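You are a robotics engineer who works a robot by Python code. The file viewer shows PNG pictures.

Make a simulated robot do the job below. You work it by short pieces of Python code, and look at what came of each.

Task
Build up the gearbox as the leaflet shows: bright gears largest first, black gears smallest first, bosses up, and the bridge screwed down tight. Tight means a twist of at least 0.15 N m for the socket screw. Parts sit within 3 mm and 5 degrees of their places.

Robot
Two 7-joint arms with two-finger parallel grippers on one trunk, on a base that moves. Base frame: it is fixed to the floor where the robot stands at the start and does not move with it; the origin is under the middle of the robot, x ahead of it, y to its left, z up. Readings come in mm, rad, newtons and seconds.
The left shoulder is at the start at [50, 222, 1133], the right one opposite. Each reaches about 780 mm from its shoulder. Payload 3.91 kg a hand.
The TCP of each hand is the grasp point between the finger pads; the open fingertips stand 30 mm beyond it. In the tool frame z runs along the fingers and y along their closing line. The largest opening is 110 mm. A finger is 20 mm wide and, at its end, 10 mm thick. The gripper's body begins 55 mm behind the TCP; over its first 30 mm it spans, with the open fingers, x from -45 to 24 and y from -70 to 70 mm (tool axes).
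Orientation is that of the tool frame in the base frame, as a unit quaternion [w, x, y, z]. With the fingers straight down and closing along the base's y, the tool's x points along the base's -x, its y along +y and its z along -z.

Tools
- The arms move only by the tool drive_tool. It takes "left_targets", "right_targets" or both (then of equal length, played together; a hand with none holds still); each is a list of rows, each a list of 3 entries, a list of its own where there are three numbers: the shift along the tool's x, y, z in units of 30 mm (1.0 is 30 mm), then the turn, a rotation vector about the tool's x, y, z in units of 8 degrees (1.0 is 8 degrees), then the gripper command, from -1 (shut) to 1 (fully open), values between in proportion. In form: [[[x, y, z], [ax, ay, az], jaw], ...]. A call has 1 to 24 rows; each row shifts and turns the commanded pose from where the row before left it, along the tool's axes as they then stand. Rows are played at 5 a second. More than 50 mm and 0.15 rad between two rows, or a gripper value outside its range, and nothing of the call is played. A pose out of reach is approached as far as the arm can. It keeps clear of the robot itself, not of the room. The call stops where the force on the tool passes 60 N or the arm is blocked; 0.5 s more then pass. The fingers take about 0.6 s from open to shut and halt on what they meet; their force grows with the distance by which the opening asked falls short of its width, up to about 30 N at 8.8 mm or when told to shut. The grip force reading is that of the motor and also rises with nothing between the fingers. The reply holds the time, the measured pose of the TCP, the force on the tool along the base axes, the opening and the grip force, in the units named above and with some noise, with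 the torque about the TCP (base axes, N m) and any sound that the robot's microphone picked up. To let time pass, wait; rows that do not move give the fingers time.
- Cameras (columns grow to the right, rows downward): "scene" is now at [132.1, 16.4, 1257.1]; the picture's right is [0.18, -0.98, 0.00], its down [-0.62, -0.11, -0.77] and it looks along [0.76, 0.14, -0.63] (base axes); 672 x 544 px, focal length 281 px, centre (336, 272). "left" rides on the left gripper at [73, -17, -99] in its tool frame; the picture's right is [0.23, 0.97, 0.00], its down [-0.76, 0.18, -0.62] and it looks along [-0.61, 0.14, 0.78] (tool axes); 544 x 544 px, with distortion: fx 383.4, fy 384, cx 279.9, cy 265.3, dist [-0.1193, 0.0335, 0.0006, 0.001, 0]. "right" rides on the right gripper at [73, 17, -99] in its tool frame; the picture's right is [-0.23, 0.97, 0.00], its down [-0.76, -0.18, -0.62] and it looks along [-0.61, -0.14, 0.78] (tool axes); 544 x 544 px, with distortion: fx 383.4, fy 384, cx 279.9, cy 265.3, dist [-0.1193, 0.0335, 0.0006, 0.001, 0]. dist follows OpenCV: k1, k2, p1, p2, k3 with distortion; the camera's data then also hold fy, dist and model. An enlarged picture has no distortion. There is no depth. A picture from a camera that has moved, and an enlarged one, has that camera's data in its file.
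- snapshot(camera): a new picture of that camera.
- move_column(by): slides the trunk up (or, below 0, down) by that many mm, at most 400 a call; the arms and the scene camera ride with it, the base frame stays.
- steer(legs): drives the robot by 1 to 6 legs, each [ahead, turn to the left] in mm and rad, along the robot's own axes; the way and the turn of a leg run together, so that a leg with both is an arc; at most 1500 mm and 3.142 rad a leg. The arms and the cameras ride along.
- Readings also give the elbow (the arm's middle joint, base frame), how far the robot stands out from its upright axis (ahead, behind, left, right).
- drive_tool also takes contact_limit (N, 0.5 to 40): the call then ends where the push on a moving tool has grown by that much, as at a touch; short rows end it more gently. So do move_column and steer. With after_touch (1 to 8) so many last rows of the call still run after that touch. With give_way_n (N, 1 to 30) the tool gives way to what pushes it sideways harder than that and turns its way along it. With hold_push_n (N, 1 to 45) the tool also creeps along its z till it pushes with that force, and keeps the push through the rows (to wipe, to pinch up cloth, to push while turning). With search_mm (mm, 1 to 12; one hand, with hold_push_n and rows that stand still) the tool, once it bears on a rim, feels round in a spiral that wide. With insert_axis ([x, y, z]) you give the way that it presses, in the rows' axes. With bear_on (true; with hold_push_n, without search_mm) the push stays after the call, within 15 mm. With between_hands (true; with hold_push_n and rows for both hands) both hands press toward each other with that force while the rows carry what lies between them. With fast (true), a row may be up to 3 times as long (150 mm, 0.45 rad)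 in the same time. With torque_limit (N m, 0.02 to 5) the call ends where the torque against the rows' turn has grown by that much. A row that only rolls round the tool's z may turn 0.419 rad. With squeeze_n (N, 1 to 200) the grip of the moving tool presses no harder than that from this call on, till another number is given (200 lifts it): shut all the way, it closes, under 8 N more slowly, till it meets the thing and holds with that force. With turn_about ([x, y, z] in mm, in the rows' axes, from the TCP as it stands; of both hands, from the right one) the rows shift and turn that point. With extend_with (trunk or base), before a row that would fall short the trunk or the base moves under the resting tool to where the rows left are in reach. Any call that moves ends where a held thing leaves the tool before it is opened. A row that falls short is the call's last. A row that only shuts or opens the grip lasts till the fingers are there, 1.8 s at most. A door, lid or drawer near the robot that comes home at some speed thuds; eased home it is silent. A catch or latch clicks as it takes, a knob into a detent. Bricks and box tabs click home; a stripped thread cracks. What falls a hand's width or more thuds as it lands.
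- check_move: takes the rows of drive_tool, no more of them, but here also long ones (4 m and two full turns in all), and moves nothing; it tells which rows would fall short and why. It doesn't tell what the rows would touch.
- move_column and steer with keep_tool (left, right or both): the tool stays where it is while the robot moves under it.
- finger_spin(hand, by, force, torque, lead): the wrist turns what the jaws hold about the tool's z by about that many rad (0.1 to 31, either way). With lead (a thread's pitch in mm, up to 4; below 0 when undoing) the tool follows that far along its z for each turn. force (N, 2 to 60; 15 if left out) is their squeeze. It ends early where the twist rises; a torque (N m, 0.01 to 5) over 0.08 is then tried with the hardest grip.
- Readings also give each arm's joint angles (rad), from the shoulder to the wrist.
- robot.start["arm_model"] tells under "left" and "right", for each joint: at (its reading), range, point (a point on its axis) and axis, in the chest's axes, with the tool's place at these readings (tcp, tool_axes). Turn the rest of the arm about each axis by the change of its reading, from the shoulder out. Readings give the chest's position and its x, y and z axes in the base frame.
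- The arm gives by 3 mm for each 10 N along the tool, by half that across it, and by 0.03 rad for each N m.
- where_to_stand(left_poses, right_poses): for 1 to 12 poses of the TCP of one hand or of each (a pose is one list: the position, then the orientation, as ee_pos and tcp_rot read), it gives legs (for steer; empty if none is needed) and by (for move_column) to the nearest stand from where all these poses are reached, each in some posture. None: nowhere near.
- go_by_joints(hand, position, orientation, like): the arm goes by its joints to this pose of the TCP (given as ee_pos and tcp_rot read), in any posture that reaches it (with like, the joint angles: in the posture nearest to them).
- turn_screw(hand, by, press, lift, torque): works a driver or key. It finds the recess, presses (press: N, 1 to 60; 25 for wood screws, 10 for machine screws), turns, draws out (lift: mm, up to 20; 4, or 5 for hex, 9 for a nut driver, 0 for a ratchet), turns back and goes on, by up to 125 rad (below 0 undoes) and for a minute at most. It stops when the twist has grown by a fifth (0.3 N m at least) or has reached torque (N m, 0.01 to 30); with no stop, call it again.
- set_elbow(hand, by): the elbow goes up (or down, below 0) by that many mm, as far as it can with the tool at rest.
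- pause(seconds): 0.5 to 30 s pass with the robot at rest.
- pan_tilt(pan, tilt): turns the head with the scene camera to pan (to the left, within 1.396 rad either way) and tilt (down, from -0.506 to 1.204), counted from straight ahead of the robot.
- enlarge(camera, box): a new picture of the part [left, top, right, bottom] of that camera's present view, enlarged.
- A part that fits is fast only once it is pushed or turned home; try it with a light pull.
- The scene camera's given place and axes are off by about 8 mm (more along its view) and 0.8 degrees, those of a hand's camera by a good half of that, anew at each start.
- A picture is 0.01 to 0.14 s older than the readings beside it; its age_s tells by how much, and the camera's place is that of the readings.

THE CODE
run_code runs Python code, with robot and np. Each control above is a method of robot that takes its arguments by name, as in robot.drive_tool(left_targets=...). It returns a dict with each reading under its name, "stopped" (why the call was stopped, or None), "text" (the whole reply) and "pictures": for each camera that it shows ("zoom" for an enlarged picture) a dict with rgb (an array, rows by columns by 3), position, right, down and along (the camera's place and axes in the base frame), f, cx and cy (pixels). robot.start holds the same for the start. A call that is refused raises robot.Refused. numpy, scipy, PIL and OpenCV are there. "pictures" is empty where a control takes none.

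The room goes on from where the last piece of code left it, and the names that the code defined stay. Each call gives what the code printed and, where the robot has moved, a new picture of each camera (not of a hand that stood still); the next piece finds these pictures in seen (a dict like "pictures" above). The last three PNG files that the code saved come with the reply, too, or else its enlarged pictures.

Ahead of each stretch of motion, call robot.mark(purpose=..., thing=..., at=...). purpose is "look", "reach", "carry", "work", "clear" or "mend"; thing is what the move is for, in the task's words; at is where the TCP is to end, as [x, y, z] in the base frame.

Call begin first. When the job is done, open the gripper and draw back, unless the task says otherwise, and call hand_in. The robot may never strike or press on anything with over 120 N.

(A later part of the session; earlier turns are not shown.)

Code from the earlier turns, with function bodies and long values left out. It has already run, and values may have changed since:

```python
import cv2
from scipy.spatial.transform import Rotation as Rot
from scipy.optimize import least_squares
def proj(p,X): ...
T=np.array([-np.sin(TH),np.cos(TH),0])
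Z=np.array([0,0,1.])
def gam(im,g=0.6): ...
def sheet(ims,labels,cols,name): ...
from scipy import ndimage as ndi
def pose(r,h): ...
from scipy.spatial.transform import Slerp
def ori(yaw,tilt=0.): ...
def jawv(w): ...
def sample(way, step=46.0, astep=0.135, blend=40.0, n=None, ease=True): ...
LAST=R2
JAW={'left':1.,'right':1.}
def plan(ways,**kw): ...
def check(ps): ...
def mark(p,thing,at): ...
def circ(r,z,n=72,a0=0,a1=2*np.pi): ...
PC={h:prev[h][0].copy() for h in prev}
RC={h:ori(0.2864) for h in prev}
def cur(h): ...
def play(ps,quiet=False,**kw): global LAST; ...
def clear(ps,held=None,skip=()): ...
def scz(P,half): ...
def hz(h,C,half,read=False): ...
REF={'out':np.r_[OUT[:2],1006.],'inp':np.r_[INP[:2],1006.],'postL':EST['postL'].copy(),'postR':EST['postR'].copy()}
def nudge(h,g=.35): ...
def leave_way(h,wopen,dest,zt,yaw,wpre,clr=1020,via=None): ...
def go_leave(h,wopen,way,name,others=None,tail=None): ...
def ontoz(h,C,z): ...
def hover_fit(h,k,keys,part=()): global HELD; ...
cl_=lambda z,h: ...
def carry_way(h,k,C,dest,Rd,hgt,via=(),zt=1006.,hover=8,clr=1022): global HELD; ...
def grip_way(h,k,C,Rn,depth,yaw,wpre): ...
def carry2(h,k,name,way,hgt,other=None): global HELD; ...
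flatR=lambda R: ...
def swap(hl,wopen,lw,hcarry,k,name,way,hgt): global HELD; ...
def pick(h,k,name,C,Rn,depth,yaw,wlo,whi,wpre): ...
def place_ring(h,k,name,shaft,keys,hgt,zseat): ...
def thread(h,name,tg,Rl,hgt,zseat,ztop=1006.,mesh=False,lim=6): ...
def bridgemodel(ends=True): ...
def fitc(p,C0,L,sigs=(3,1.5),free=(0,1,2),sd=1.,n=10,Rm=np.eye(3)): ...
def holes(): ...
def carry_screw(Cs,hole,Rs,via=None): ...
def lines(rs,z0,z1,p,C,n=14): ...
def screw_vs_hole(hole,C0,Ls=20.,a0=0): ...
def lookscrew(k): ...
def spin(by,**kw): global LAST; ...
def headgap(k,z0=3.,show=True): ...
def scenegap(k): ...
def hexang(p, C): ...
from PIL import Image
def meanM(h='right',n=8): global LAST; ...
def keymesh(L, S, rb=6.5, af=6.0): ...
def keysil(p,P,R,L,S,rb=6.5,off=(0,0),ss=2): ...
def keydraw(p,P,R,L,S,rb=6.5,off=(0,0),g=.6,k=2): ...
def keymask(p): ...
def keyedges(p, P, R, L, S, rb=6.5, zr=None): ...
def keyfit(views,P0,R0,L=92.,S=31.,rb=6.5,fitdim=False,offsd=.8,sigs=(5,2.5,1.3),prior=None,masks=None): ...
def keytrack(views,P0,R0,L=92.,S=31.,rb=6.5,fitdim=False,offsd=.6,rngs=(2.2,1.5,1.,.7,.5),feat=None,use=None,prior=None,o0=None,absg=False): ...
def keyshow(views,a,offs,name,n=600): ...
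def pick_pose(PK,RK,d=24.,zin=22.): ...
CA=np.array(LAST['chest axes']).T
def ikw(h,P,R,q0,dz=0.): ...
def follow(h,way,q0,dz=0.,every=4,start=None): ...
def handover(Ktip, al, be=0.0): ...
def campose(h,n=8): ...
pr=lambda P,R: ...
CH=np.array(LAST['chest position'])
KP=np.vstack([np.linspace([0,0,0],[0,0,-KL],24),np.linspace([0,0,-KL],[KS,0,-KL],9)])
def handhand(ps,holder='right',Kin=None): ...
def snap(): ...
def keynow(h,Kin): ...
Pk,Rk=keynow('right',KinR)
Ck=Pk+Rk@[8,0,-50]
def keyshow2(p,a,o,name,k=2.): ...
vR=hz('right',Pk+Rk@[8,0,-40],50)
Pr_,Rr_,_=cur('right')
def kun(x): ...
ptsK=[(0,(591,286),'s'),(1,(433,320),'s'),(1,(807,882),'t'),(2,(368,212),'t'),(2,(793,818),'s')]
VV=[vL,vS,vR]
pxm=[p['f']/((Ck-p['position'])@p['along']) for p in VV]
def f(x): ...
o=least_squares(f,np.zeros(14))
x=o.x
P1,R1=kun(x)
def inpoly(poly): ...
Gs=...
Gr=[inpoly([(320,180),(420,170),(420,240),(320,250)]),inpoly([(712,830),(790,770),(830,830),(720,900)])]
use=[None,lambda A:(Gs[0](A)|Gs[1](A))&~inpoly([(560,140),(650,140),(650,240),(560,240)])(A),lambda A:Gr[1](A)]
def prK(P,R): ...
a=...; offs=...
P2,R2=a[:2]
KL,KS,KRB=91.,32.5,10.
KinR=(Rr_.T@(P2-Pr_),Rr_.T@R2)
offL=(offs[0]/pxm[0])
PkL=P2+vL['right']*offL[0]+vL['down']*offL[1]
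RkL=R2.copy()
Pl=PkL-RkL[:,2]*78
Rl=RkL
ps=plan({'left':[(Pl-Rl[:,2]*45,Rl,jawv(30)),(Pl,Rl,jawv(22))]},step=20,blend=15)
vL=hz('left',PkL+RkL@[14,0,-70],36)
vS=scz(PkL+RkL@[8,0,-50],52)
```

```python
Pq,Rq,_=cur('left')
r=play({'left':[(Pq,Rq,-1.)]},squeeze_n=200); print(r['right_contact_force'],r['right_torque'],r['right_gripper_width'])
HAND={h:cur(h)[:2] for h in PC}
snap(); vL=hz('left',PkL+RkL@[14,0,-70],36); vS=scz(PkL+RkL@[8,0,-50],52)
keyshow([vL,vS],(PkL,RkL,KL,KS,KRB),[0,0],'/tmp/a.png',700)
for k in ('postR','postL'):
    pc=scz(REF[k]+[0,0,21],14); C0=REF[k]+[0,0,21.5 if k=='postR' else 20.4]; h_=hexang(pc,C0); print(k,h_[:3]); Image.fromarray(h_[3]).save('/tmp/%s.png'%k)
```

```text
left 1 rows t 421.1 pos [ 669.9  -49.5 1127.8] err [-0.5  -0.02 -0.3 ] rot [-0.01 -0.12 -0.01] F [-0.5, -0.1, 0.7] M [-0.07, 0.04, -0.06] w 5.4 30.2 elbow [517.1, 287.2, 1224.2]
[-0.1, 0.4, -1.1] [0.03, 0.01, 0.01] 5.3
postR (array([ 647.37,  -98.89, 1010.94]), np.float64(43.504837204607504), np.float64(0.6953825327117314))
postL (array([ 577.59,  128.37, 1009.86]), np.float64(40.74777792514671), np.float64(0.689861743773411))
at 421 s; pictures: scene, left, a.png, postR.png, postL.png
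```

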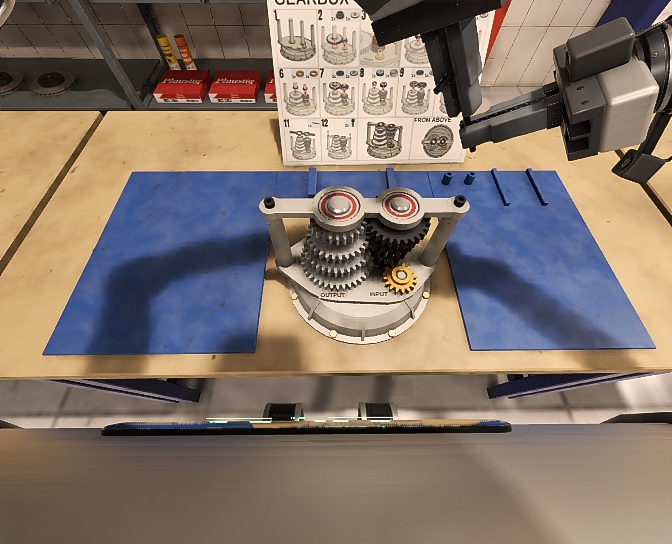

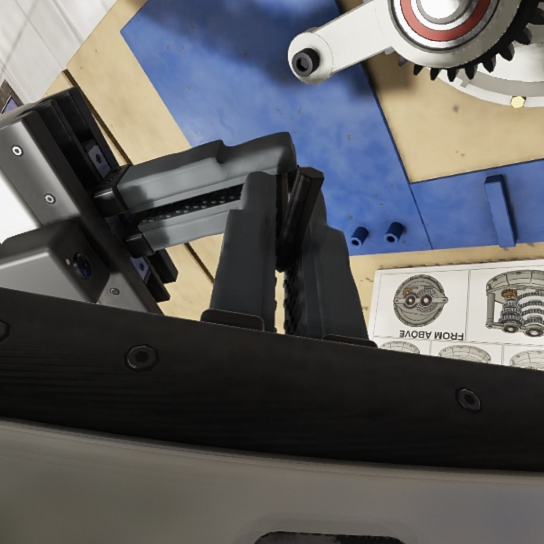

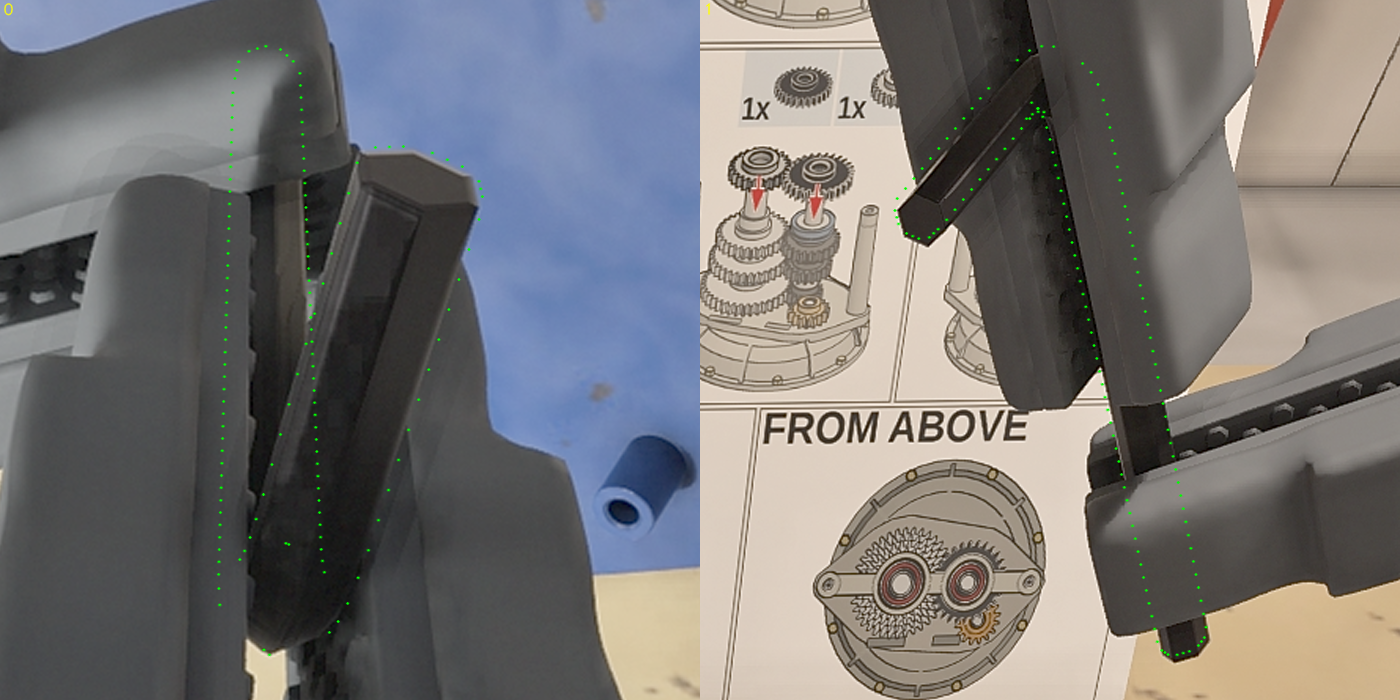

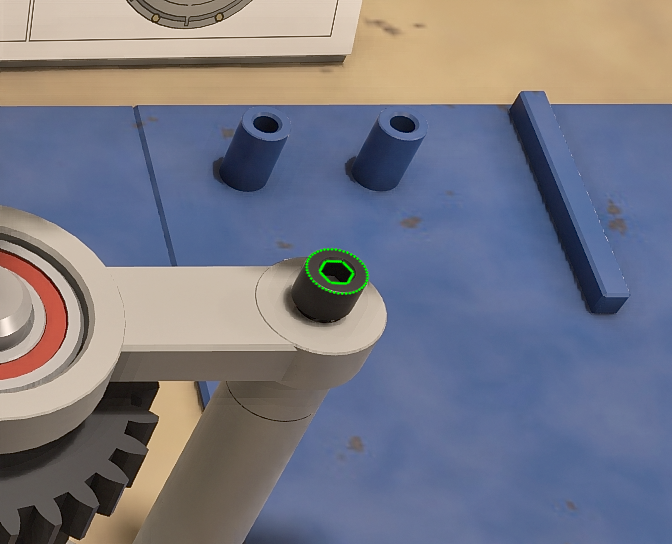

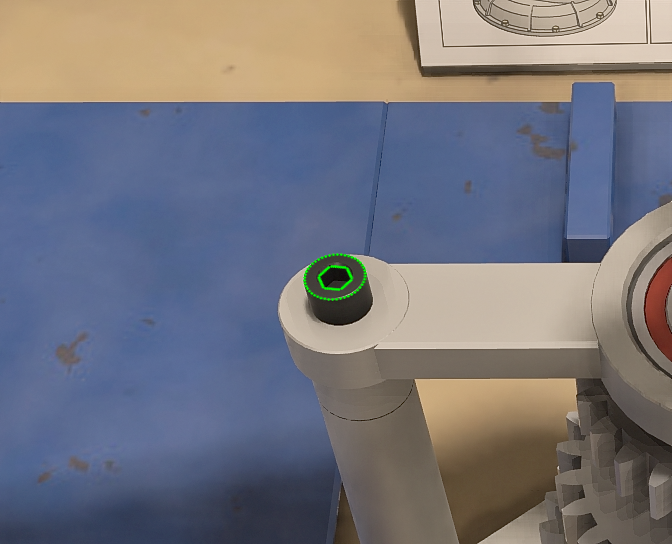

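```python
KinL=(np.array([0,0,78.]),np.eye(3))
HR=np.array([647.3,-98.9,1011.0]); HL=np.array([577.7,128.4,1009.8])
Pq,Rq,_=cur('left'); Pr_,Rr_,_=cur('right'); print(np.degrees(np.arctan2(-Rq[1,0],-Rq[0,0])))
Rv=ori(np.radians(-16.5)); Pv=HR+[0,0,8+78]
PW=Pr_-Rr_[:,2]*120+np.r_[-T[:2]*70,-30]; jw=jawv(28)
wayR=[(Pr_-Rr_[:,2]*50,Rr_,jw),(PW,Rr_,jw)]
j0=JAW['right']; JAW['right']=jw; pr_=sample([cur('right')]+wayR,step=26,blend=40); JAW['right']=j0
pl_=sample([cur('left'),(Pv+[4,6,18],Slerp([0,1],Rot.from_matrix([Rq,Rv]))(.8).as_matrix(),-1),(Pv,Rv,-1)],step=16,astep=.1,blend=20)
pr_=[(Pr_,Rr_,jw)]+pr_; pl_=[cur('left')]*3+pl_; n=max(len(pr_),len(pl_)); pr_+=[pr_[-1]]*(n-len(pr_)); pl_+=[pl_[-1]]*(n-len(pl_))
ps={'left':pl_,'right':pr_}; print(n,handhand(ps,'left',KinL)); print(check(ps)); print(clear(ps,{'left':KP+KinL[0]}))
print(CA.T@(PW-CH)); print(np.array([np.r_[p[0]+p[1]@KinL[0],q[0]] for p,q in zip(ps['left'],ps['right'])]).round())
follow('left',[(Pv,Rv,-1)],LAST['left_joint angles']);
```

```text
-22.855694526196633
11 [[ 14.  14.  19.  31.  49.  68.  82.  93.  92.  87.  82.]
 [ 10.  10.  23.  40.  61.  82. 100. 118. 132. 137. 135.]]
every row is in reach
{'left': [(('held', 'headR'), 6.5), (('held', 'br17'), 16.5), (('held', 'br16'), 16.5), (('held', 'br15'), 21.7), (('held', 'postR'), 28.0)], 'right': [(('finger', 'headR'), 58.7), (('finger', 'br16'), 66.8), (('finger', 'br15'), 66.8), (('finger', 'br17'), 67.2), (('finger', 'br14'), 67.3)]}
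[ 357.56 -340.43  -40.31]
[[ 672.  -90. 1062.  672.  -97. 1094.]
 [ 672.  -90. 1062.  673. -106. 1100.]
 [ 672.  -90. 1062.  673. -122. 1110.]
 [ 670.  -92. 1059.  675. -142. 1117.]
 [ 667.  -94. 1054.  679. -167. 1122.]
 [ 663.  -96. 1049.  683. -192. 1123.]
 [ 659.  -99. 1044.  687. -216. 1125.]
 [ 654. -102. 1037.  691. -240. 1126.]
 [ 651. -102. 1031.  694. -258. 1127.]
 [ 648.  -99. 1023.  695. -265. 1128.]
 [ 647.  -99. 1019.  695. -265. 1128.]]
left 5 rows maxerr 0.0 min [ 1.8  -0.29 -1.59  1.17 -1.19  1.32 -2.48] max [ 1.96  0.08 -1.43  1.43 -1.17  1.59 -2.26] end [ 1.96 -0.29 -1.59  1.17 -1.18  1.59 -2.26]
at 421 s; pictures: scene
```

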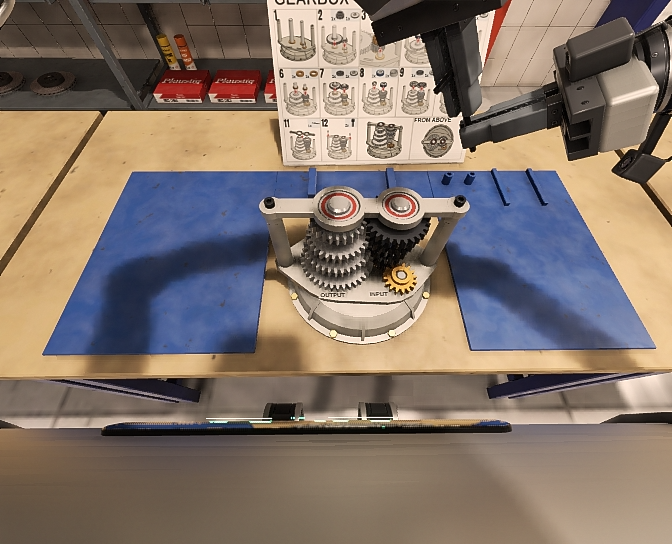

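```python
mark('carry','hex key',Pv); r=play(ps); snap()
Pm,Rm_=campose('left',1)
Pk,Rk=keynow('left',KinL)
vL=hz('left',Pk+[0,0,-2],24); vS=scz(Pk+[0,0,12],40)
keyshow2(vL,(Pk,Rk,KL,KS,KRB),0,'/tmp/a.png'); keyshow2(vS,(Pk,Rk,KL,KS,KRB),0,'/tmp/b.png')
```

```text
left 11 rows t 423.9 pos [ 647.7  -99.1 1097.4] err [ 0.4 -0.2  0.4] rot [0.13 0.1  0.06] F [0.3, 0.8, -0.3] M [-0.01, 0.0, 0.02] w 5.4 30.4 elbow [518.7, 156.5, 1272.1]
right 11 rows t 423.9 pos [ 696.8 -264.3 1127.9] err [1.48 1.08 0.32] rot [ 0.04 -0.05  0.  ] F [0.8, 0.2, -0.3] M [0.01, 0.06, -0.03] w 28.1 0.1 elbow [439.0, -528.3, 1180.0]
left mean [ 647.63  -99.33 1097.98] sd [0. 0. 0.] vs PC [ 0.33 -0.43  0.98] rot vs RC [0.05 0.09 0.02]
at 424 s; pictures: scene, right, left, a.png, b.png
```

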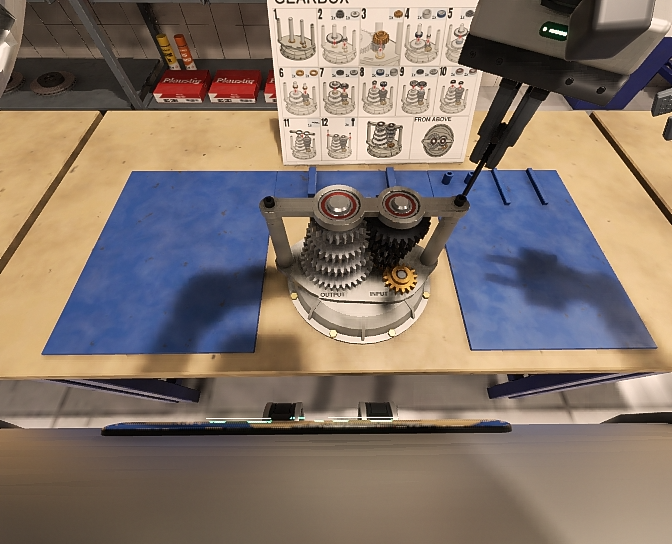

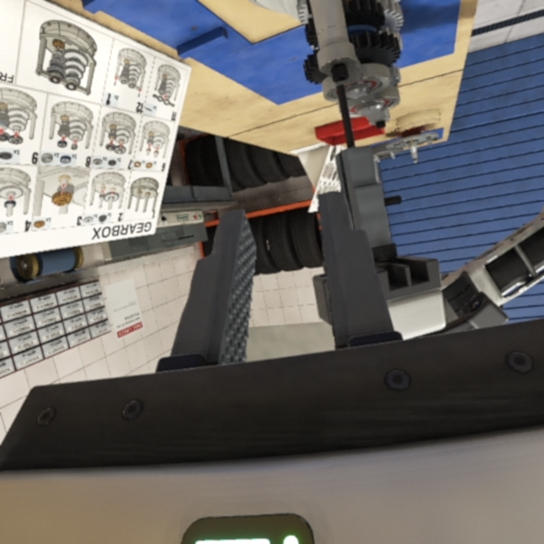

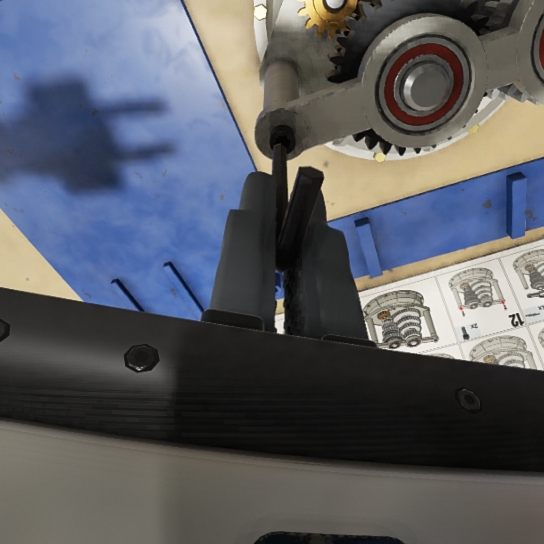

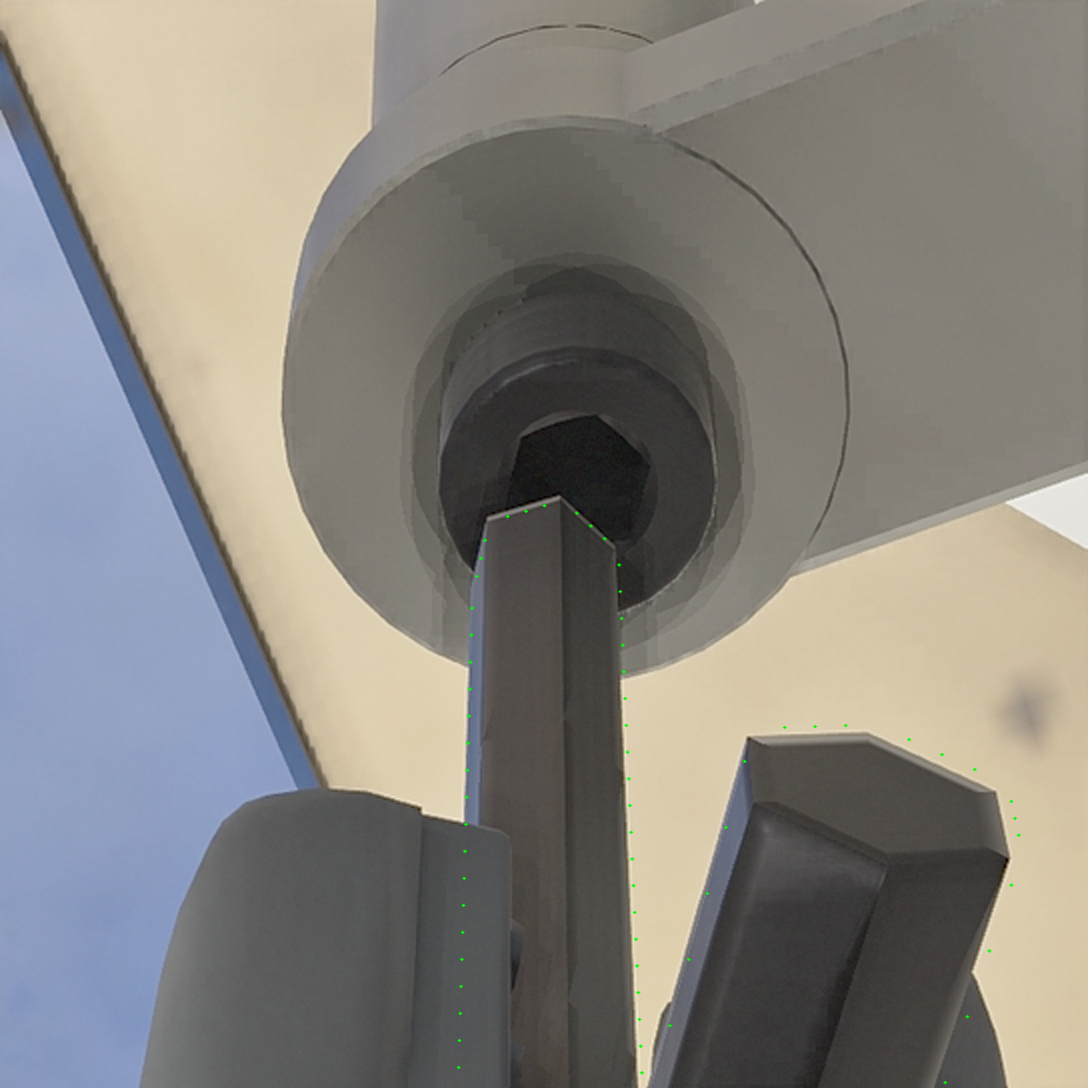

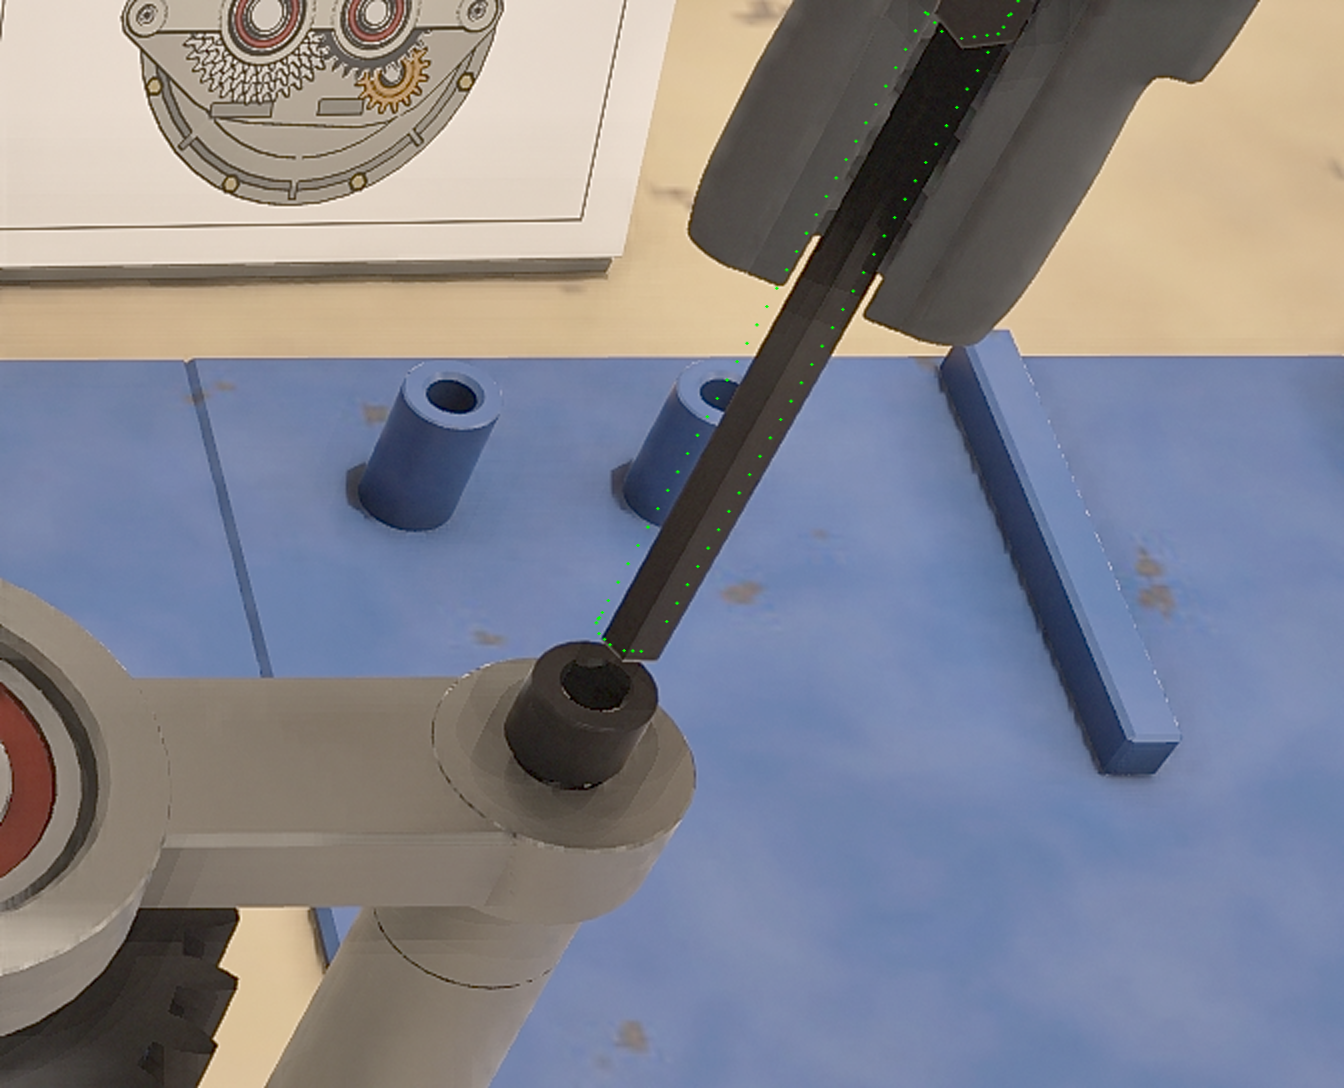

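```python
def tipvs(H,show=True,right=True):
    Pk,Rk=keynow('left',KinL); mid=(Pk+H)/2
    V=[hz('left',mid,20),scz(mid,25)]+([hz('right',mid,20)] if right else []); A=[];b=[];ims=[]; ang=[]
    for i,p in enumerate(V):
        pm=p['f']/((mid-p['position'])@p['along']); az=np.arctan2(*(p['position']-H)[[1,0]])
        ring=[circ(6.4,-.1,40,az-1.9,az+1.9),circ(6.5,-7.8,24,az-1.2,az+1.2)]
        ex,ey=p['right'],p['down']; best=None
        Ch,s1,im=fitc(p,H,ring,(3,1.5),free=(0,1) if i<2 else (0,2),sd=1.,n=8)
        # key's lower 25 mm
        g=ndi.gaussian_filter(np.log(p['rgb'].astype(np.float32)+12),(1,1,0)); E,n=keyedges(p,Pk,Rk,KL,KS,KRB); idx=np.r_[2:14,42:54,len(E)-18:len(E)-9]; E,n=E[idx],n[idx]; w=np.r_[np.ones(24),np.ones(9)*1.5]
        def sc(o):
            a=(E+o+n).astype(np.float32); c=(E+o-n).astype(np.float32)
            return (np.sqrt(np.linalg.norm(cv2.remap(g,a[None,:,0],a[None,:,1],cv2.INTER_LINEAR)[0]-cv2.remap(g,c[None,:,0],c[None,:,1],cv2.INTER_LINEAR)[0],axis=1))*w).mean()
        rg=(.5 if i==0 else 3.)*pm; gr=[np.array([u,v]) for u in np.arange(-rg,rg,.5) for v in np.arange(-rg,rg,.5)]; o=max(gr,key=sc)
        for q in E+o: cv2.circle(im,tuple(np.round(q*16).astype(int).tolist()),14,(255,0,0),-1,cv2.LINE_AA,4)
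        c=proj(p,mid)[0]; k=544/(40*pm); ims.append(cv2.warpAffine(im,np.array([[k,0,272-c[0]*k],[0,k,272-c[1]*k]]),(544,544),flags=cv2.INTER_CUBIC))
        d=(proj(p,Ch)[0]-proj(p,H)[0]-o); J=np.c_[[(proj(p,H+e*.1)[0]-proj(p,H)[0])*10 for e in np.eye(3)]].T; A.append(J/pm); b.append(d/pm); print(i,'head',Ch-H,'key px/mm',o/pm)
    A=np.vstack(A+[np.array([[0,0,.15]])]); b=np.r_[np.concatenate(b),0]; x=np.linalg.lstsq(A,b,rcond=None)[0]
    print('head - tip',H+x-Pk,'res',(A@x-b).round(2))
    if show: sheet(ims,['left','scene','right'],len(ims),'/tmp/a.png')
    return H+x
Hm=tipvs(HR)
```

```text
0 head [-0.96  1.61  0.  ] key px/mm [-0.11 -0.23]
1 head [-0.44  0.12  0.  ] key px/mm [1.03 0.82]
2 head [-1.42  0.    0.57] key px/mm [-0.05 -0.82]
head - tip [-1.22  1.58 -6.96] res [-0.16 -0.09 -0.09  0.33 -0.26  0.31  0.16]
at 424 s; pictures: a.png
```

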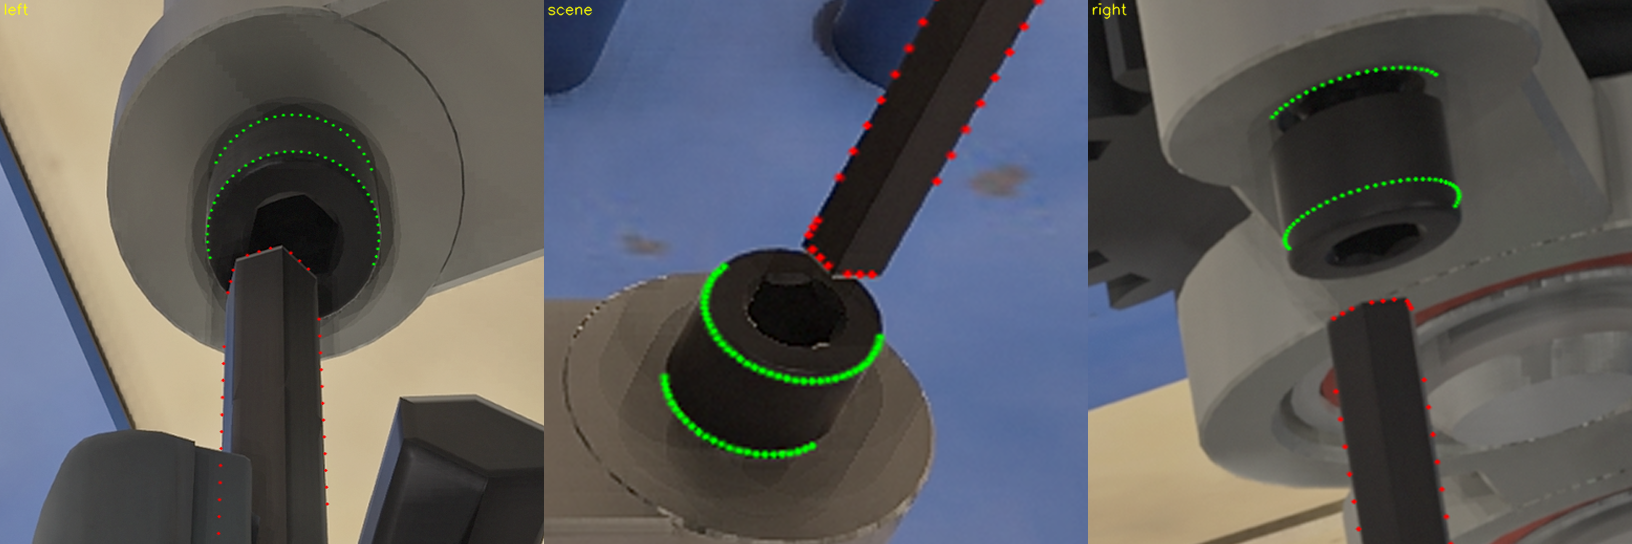

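```python
Pq,Rq,_=cur('left'); Pt=Pq+[-1.1,1.5,-1.5]
mark('work','socket screw',Pt-[0,0,8]); r=play({'left':[(Pt,Rq,-1.)]})
def screw(by,**kw):
    global LAST
    r=robot.turn_screw(hand='left',by=by,**kw); LAST=r; P,R=pose(r,'left'); PC['left'],RC['left']=P,R
    print('t',r['time_s'],P,'yaw',round(np.degrees(np.arctan2(-R[1,0],-R[0,0])),1),'tilt',np.degrees(R[:2,2]),'tip',P+R@KinL[0],'F',r['left_contact_force'],'M',r['left_torque'],'w',r['left_gripper_width'],r['left_joint angles'])
    print([l for l in r['text'].split('\n') if not any(l.startswith(a) for a in ('time_s','left_','right_','trunk travel','robot x','stands out','chest ','head pan','right joints allow'))],r['stopped'])
    return r
r=screw(12,press=10,lift=5,torque=.3)
snap(); Pk,Rk=keynow('left',KinL)
vs=[hz('left',HR+[0,0,4],24),scz(HR+[0,0,4],25),hz('right',HR+[0,0,4],20)]
sheet([gam(cv2.resize(v['rgb'][:,(v['rgb'].shape[1]-v['rgb'].shape[0])//2:][:,:v['rgb'].shape[0]],(544,544)),.55) for v in vs],['l','s','r'],3,'/tmp/a.png')
```

```text
left 1 rows t 424.6 pos [ 645.4  -97.5 1094.7] err [-0.8 -0.1 -0.8] rot [0.13 0.1  0.06] F [0.8, -0.5, -0.5] M [-0.02, 0.03, -0.02] w 5.4 29.9 elbow [515.8, 161.8, 1272.0]
t 487.3 [ 647.3 -100.2 1091.7] yaw 129.4 tilt [ 0.92 -2.08] tip [ 648.55 -103.03 1013.76] F [1.1, 0.6, 0.5] M [0.02, 0.0, -0.01] w 5.4 [2.061, -0.274, -1.712, 1.206, -1.028, 1.459, 0.257]
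['turned: 0.0', 'stopped: the bit has found no recess'] the bit has found no recess
at 487 s; pictures: scene, left, a.png
```

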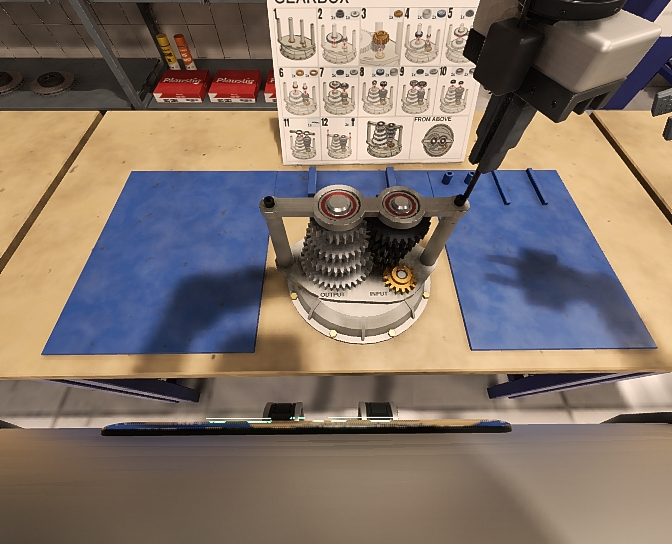

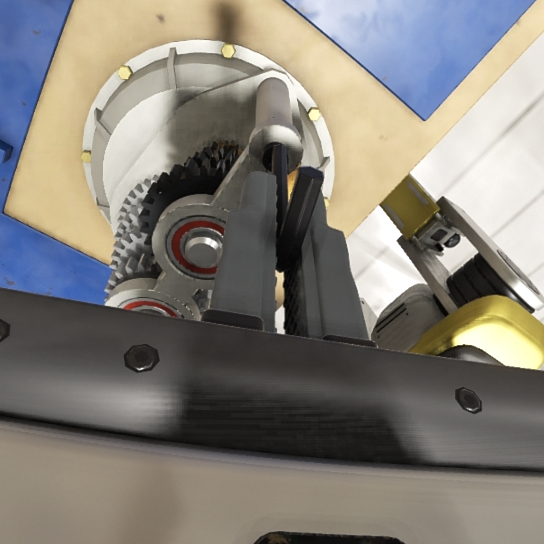

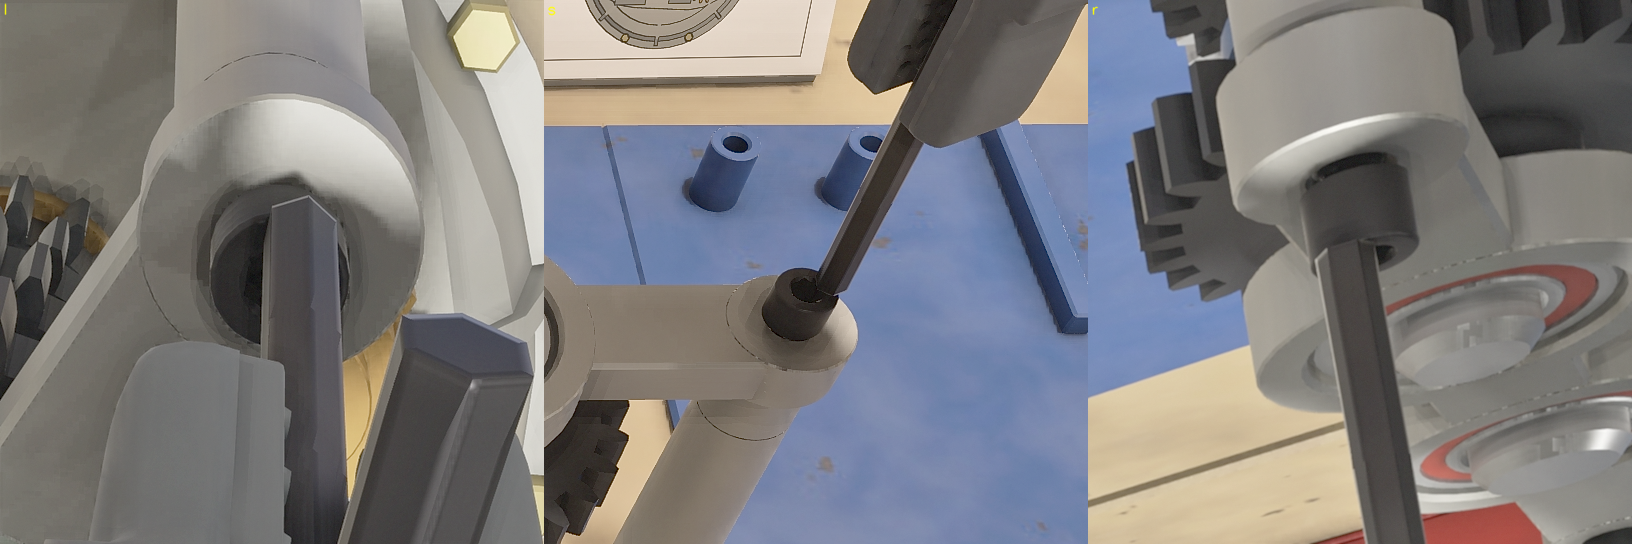

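```python
Pm,Rm_=campose('left',1); PC['left']=(PC['left']+Pm)/2; RC['left']=Rot.from_matrix([RC['left'],Rm_]).mean().as_matrix(); snap()
print(LAST['text'])
Pk,Rk=keynow('left',KinL)
pc=scz(HR,14); h_=hexang(pc,HR); print(h_[:3])
vL=hz('left',Pk+[0,0,-2],24); vR=hz('right',HR+[0,0,4],16)
keyshow2(vL,(Pk,Rk,KL,KS,KRB),0,'/tmp/a.png',1.6); keyshow2(vR,(Pk,Rk,KL,KS,KRB),0,'/tmp/c.png',1.6)
Image.fromarray(cv2.resize(np.hstack([gam(pc['rgb'],.5)[172:372,236:436],h_[3][172:372,236:436]]),None,fx=3.5,fy=3.5,interpolation=cv2.INTER_CUBIC)).save('/tmp/b.png')
```

```text
left mean [ 646.5   -99.29 1091.91] sd [0. 0. 0.] vs PC [-0.8   0.91  0.21] rot vs RC [-0.07  0.09 -0.01]
time_s: 487.3
left_ee_pos: [647.3, -100.2, 1091.7]
left_tcp_rot: [0.013, 0.904, -0.427, 0.015]
left_contact_force: [1.1, 0.6, 0.5]
left_mean force: [-0.19, 0.12, 3.71]
left_torque: [0.02, 0.0, -0.01]
left_gripper_width: 5.4
left_grip_force: 29.6
left_joint angles: [2.061, -0.274, -1.712, 1.206, -1.028, 1.459, 0.257]
left_elbow: [507.1, 161.3, 1291.0]
right_ee_pos: [696.4, -264.0, 1128.0]
right_tcp_rot: [-0.336, 0.629, -0.608, -0.348]
right_contact_force: [-0.7, -0.1, 1.0]
right_mean force: [-0.02, 0.07, 0.03]
right_torque: [-0.01, -0.03, 0.05]
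right_gripper_width: 28.1
right_grip_force: 0.1
right_joint angles: [1.175, 1.7, -0.997, 1.833, 2.597, -1.323, -1.206]
right_elbow: [439.0, -528.3, 1180.0]
trunk travel left (down, up): [-404.0, 78.0]
robot x, y, heading: [256.5, -41.4, 0.289]
stands out: [427.0, 293.0, 293.0, 576.0]
chest position: [255.6, -41.6, 1162.4]
chest axes: [[0.9592, 0.2827, -0.0001], [-0.2827, 0.9592, 0.0], [0.0001, 0.0, 1.0]]
head pan, tilt: [0.0, 1.079]
turned: 0.0
stopped: the bit has found no recess
(array([ 646.88,  -98.65, 1011.  ]), np.float64(11.096192945484288), np.float64(0.5004804783101156))
at 487 s; pictures: a.png, c.png, b.png
```

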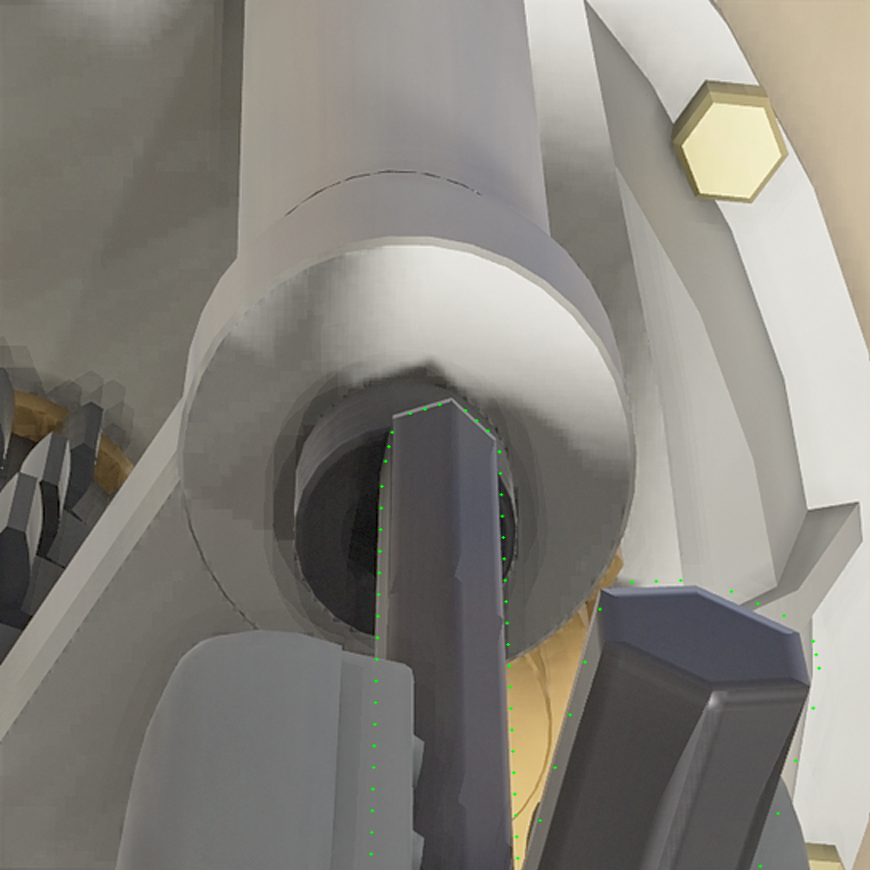

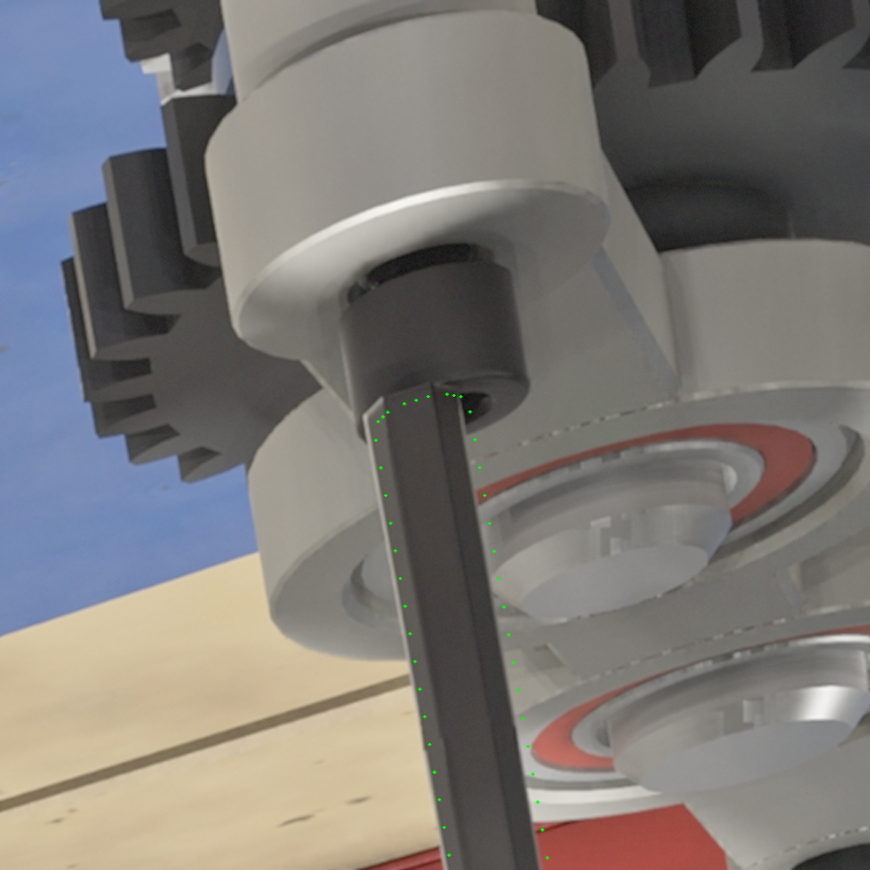

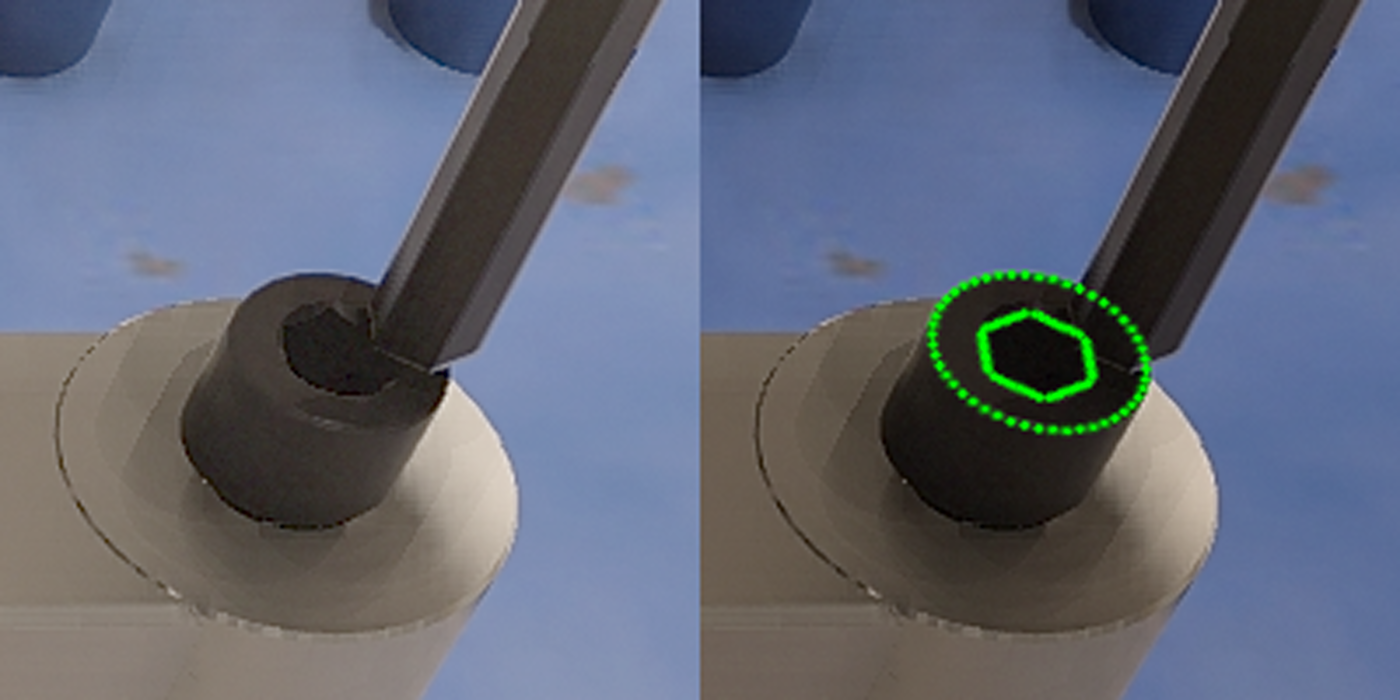

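```python
def avgz(fn,n=6):
    zs=[fn() for _ in range(n)]; q=dict(zs[0]); q['f32']=np.mean([z['rgb'].astype(np.float32) for z in zs],0); q['rgb']=np.clip(q['f32'],0,255).astype(np.uint8); return q
def top(p,C,half=9,n=540,lo=2,hi=85):
    # view of the plane through C from above: x to the right, y up
    u=np.linspace(-half,half,n); X,Y=np.meshgrid(u,-u); uv=proj(p,np.c_[X.ravel(),Y.ravel(),0*X.ravel()]+C).astype(np.float32).reshape(n,n,2)
    im=cv2.remap(p.get('f32',p['rgb'].astype(np.float32)),uv[...,0],uv[...,1],cv2.INTER_CUBIC); g=im.mean(2); m=np.hypot(X,Y)<6; a,b=np.percentile(g[m],[lo,hi])
    return (np.clip((im-a)/(b-a)*.7,0,1)**.8*255).astype(np.uint8)
pc=avgz(lambda:scz(HR,14)); pr=avgz(lambda:hz('right',HR,10),3)
sheet([top(pc,np.array([646.9,-98.7,1011.])),top(vL if 0 else avgz(lambda:hz('left',HR,12),3),HR+[-1,1.5,1.5])],['scene','left'],2,'/tmp/a.png')
```

```text
at 487 s; pictures: a.png
```

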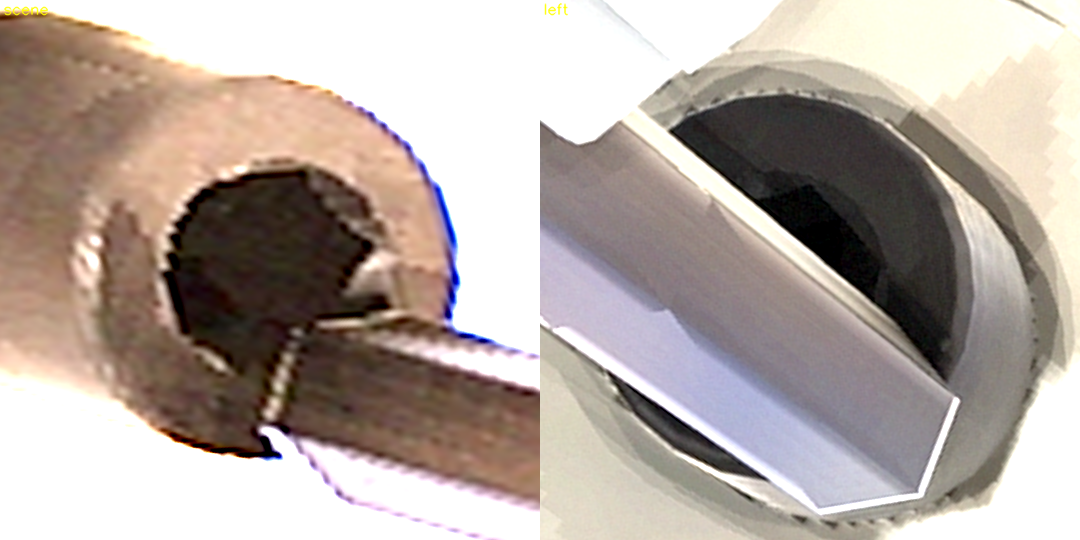

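```python
def lateral(H,cams=('left','scene','right'),show=True):
    # sideways offset between the head's and the key's outlines in each camera
    Pk,Rk=keynow('left',KinL); mid=(Pk+H)/2; A=[];b=[];ims=[]
    for c in cams:
        p=avgz((lambda:scz(mid,25)) if c=='scene' else (lambda:hz(c,mid,17)),3); g=ndi.gaussian_filter(np.log(p['f32']+10),(.8,.8,0))
        def lat(C): d=p['position']-C; e=np.array([-d[1],d[0],0]); return e/np.linalg.norm(e)
        def prof(X,e,t):
            uv=proj(p,(X[:,None]+e*t[None,:,None]).reshape(-1,3)).astype(np.float32).reshape(len(X),len(t),2); v=cv2.remap(g,uv[...,0],uv[...,1],cv2.INTER_CUBIC); return np.sqrt(np.linalg.norm(np.gradient(v,axis=1),axis=2)).mean(0)
        e=lat(H); t=np.arange(-6,6.01,.04); zs=np.linspace(-7,-1.2,14)[:,None]*Z; best=None
        for r_ in (6.4,6.5,6.6):
            s=prof(H+zs+e*r_,e,t)+prof(H+zs-e*r_,e,t)
            if best is None or s.max()>best[0]: best=(s.max(),t[s.argmax()],r_)
        th=best[1]; ek=lat(Pk); hx=keymesh(KL,KS)[0]@Rk.T; j1,j2=np.argmax(hx@ek),np.argmin(hx@ek); zk=-np.linspace(.6,11,14)[:,None]*Rk[:,2]
        t2=t[abs(t)<(.6 if c=='left' else 2.6)]; s=prof(Pk+hx[j1]+zk,ek,t2)+prof(Pk+hx[j2]+zk,ek,t2); tk=t2[s.argmax()]
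        A.append(e[:2]); b.append(th-tk+(H-Pk)@e); print(c,'dir',e[:2].round(2),'head',round(th,2),best[2],'key',round(tk,2),'off',round(b[-1],2))
        im=gam(p['rgb'],.55).copy()
        for q in proj(p,np.vstack([H+zs+e*(th+best[2]),H+zs+e*(th-best[2]),Pk+hx[j1]+zk+ek*tk,Pk+hx[j2]+zk+ek*tk])): cv2.circle(im,tuple(np.round(q*16).astype(int).tolist()),8,(0,255,0),-1,cv2.LINE_AA,4)
        pm=p['f']/((mid-p['position'])@p['along']); cc=proj(p,mid)[0]; k=544/(32*pm); ims.append(cv2.warpAffine(im,np.array([[k,0,272-cc[0]*k],[0,k,272-cc[1]*k]]),(544,544),flags=cv2.INTER_CUBIC))
    A=np.array(A);b=np.array(b); x=np.linalg.lstsq(A,b,rcond=None)[0]; print('head - tip',x,'res',(A@x-b).round(2))
    if show: sheet(ims,list(cams),len(ims),'/tmp/a.png')
    return np.r_[x,0]
d=lateral(HR); Pk,Rk=keynow('left',KinL); print(Pk)
```

```text
left dir [0.59 0.81] head 0.44 6.4 key 0.12 off 2.86
scene dir [-0.28 -0.96] head 0.08 6.4 key 0.08 off -3.36
right dir [0.99 0.11] head -1.12 6.4 key 0.72 off -2.2
head - tip [-2.54  4.7 ] res [-0.57 -0.45  0.21]
[ 648.09 -102.62 1013.87]
at 487 s; pictures: a.png
```

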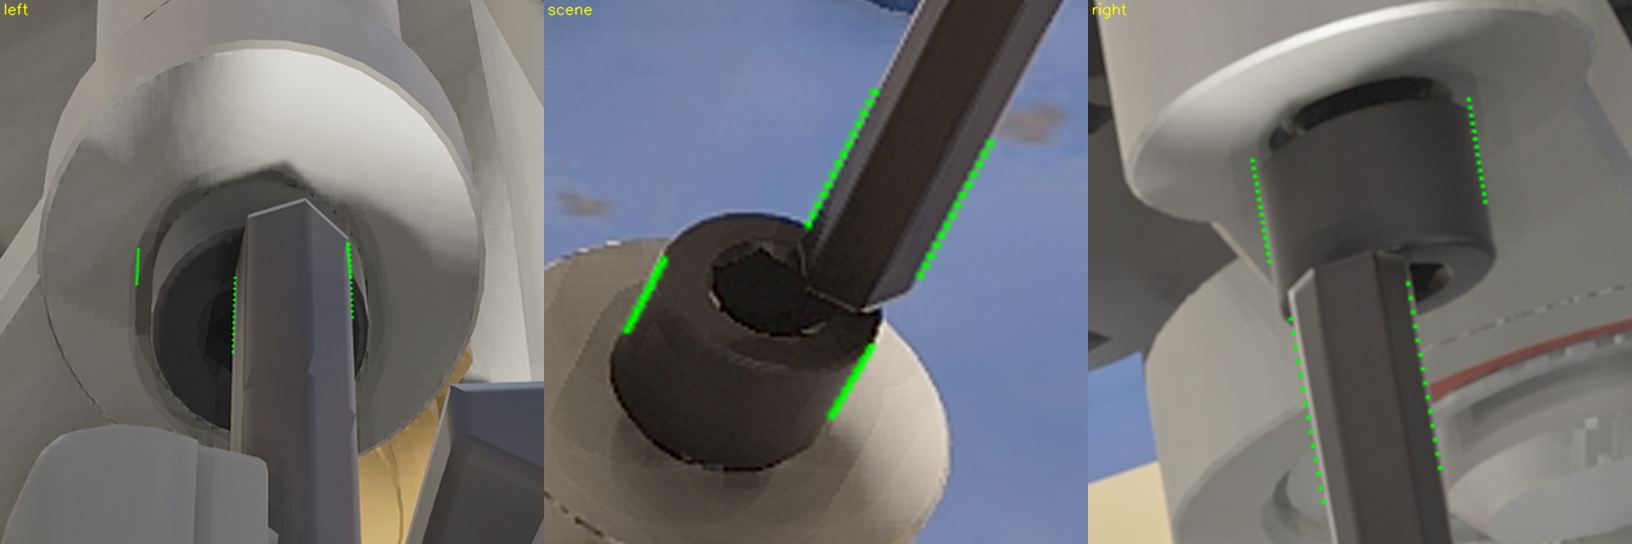

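```python
Rv=ori(np.radians(131)); tipT=Pk+[-2.7,4.3,1.8]; Pv=tipT+[0,0,78]
ps=plan({'left':[(PC['left']+[0,0,1.5],RC['left'],-1),(Pv,Rv,-1)]},step=4,astep=.03,blend=1); print(len(ps['left']))
mark('mend','hex key',Pv); r=play(ps); snap(); campose('left',1)
HRk=np.r_[tipT[:2],1012.]
d=lateral(HR)
```

```text
2
left 2 rows t 488.0 pos [ 645.5  -98.8 1093.4] err [ 0.11 -0.48 -0.27] rot [ 0.06 -0.15 -0.18] F [0.2, 0.7, 0.4] M [-0.02, -0.02, 0.02] w 5.4 29.5 elbow [507.3, 154.3, 1293.1]
left mean [ 646.8   -99.35 1093.3 ] sd [0. 0. 0.] vs PC [ 1.41 -1.02 -0.37] rot vs RC [ 0.08 -0.24 -0.2 ]
left dir [0.59 0.81] head -0.2 6.6 key 0.12 off 0.34
scene dir [-0.28 -0.96] head 0.08 6.4 key 1.16 off -1.06
right dir [0.99 0.11] head -1.08 6.4 key 0.92 off -0.17
head - tip [-0.38  1.  ] res [ 0.25  0.2  -0.09]
at 488 s; pictures: scene, a.png
```

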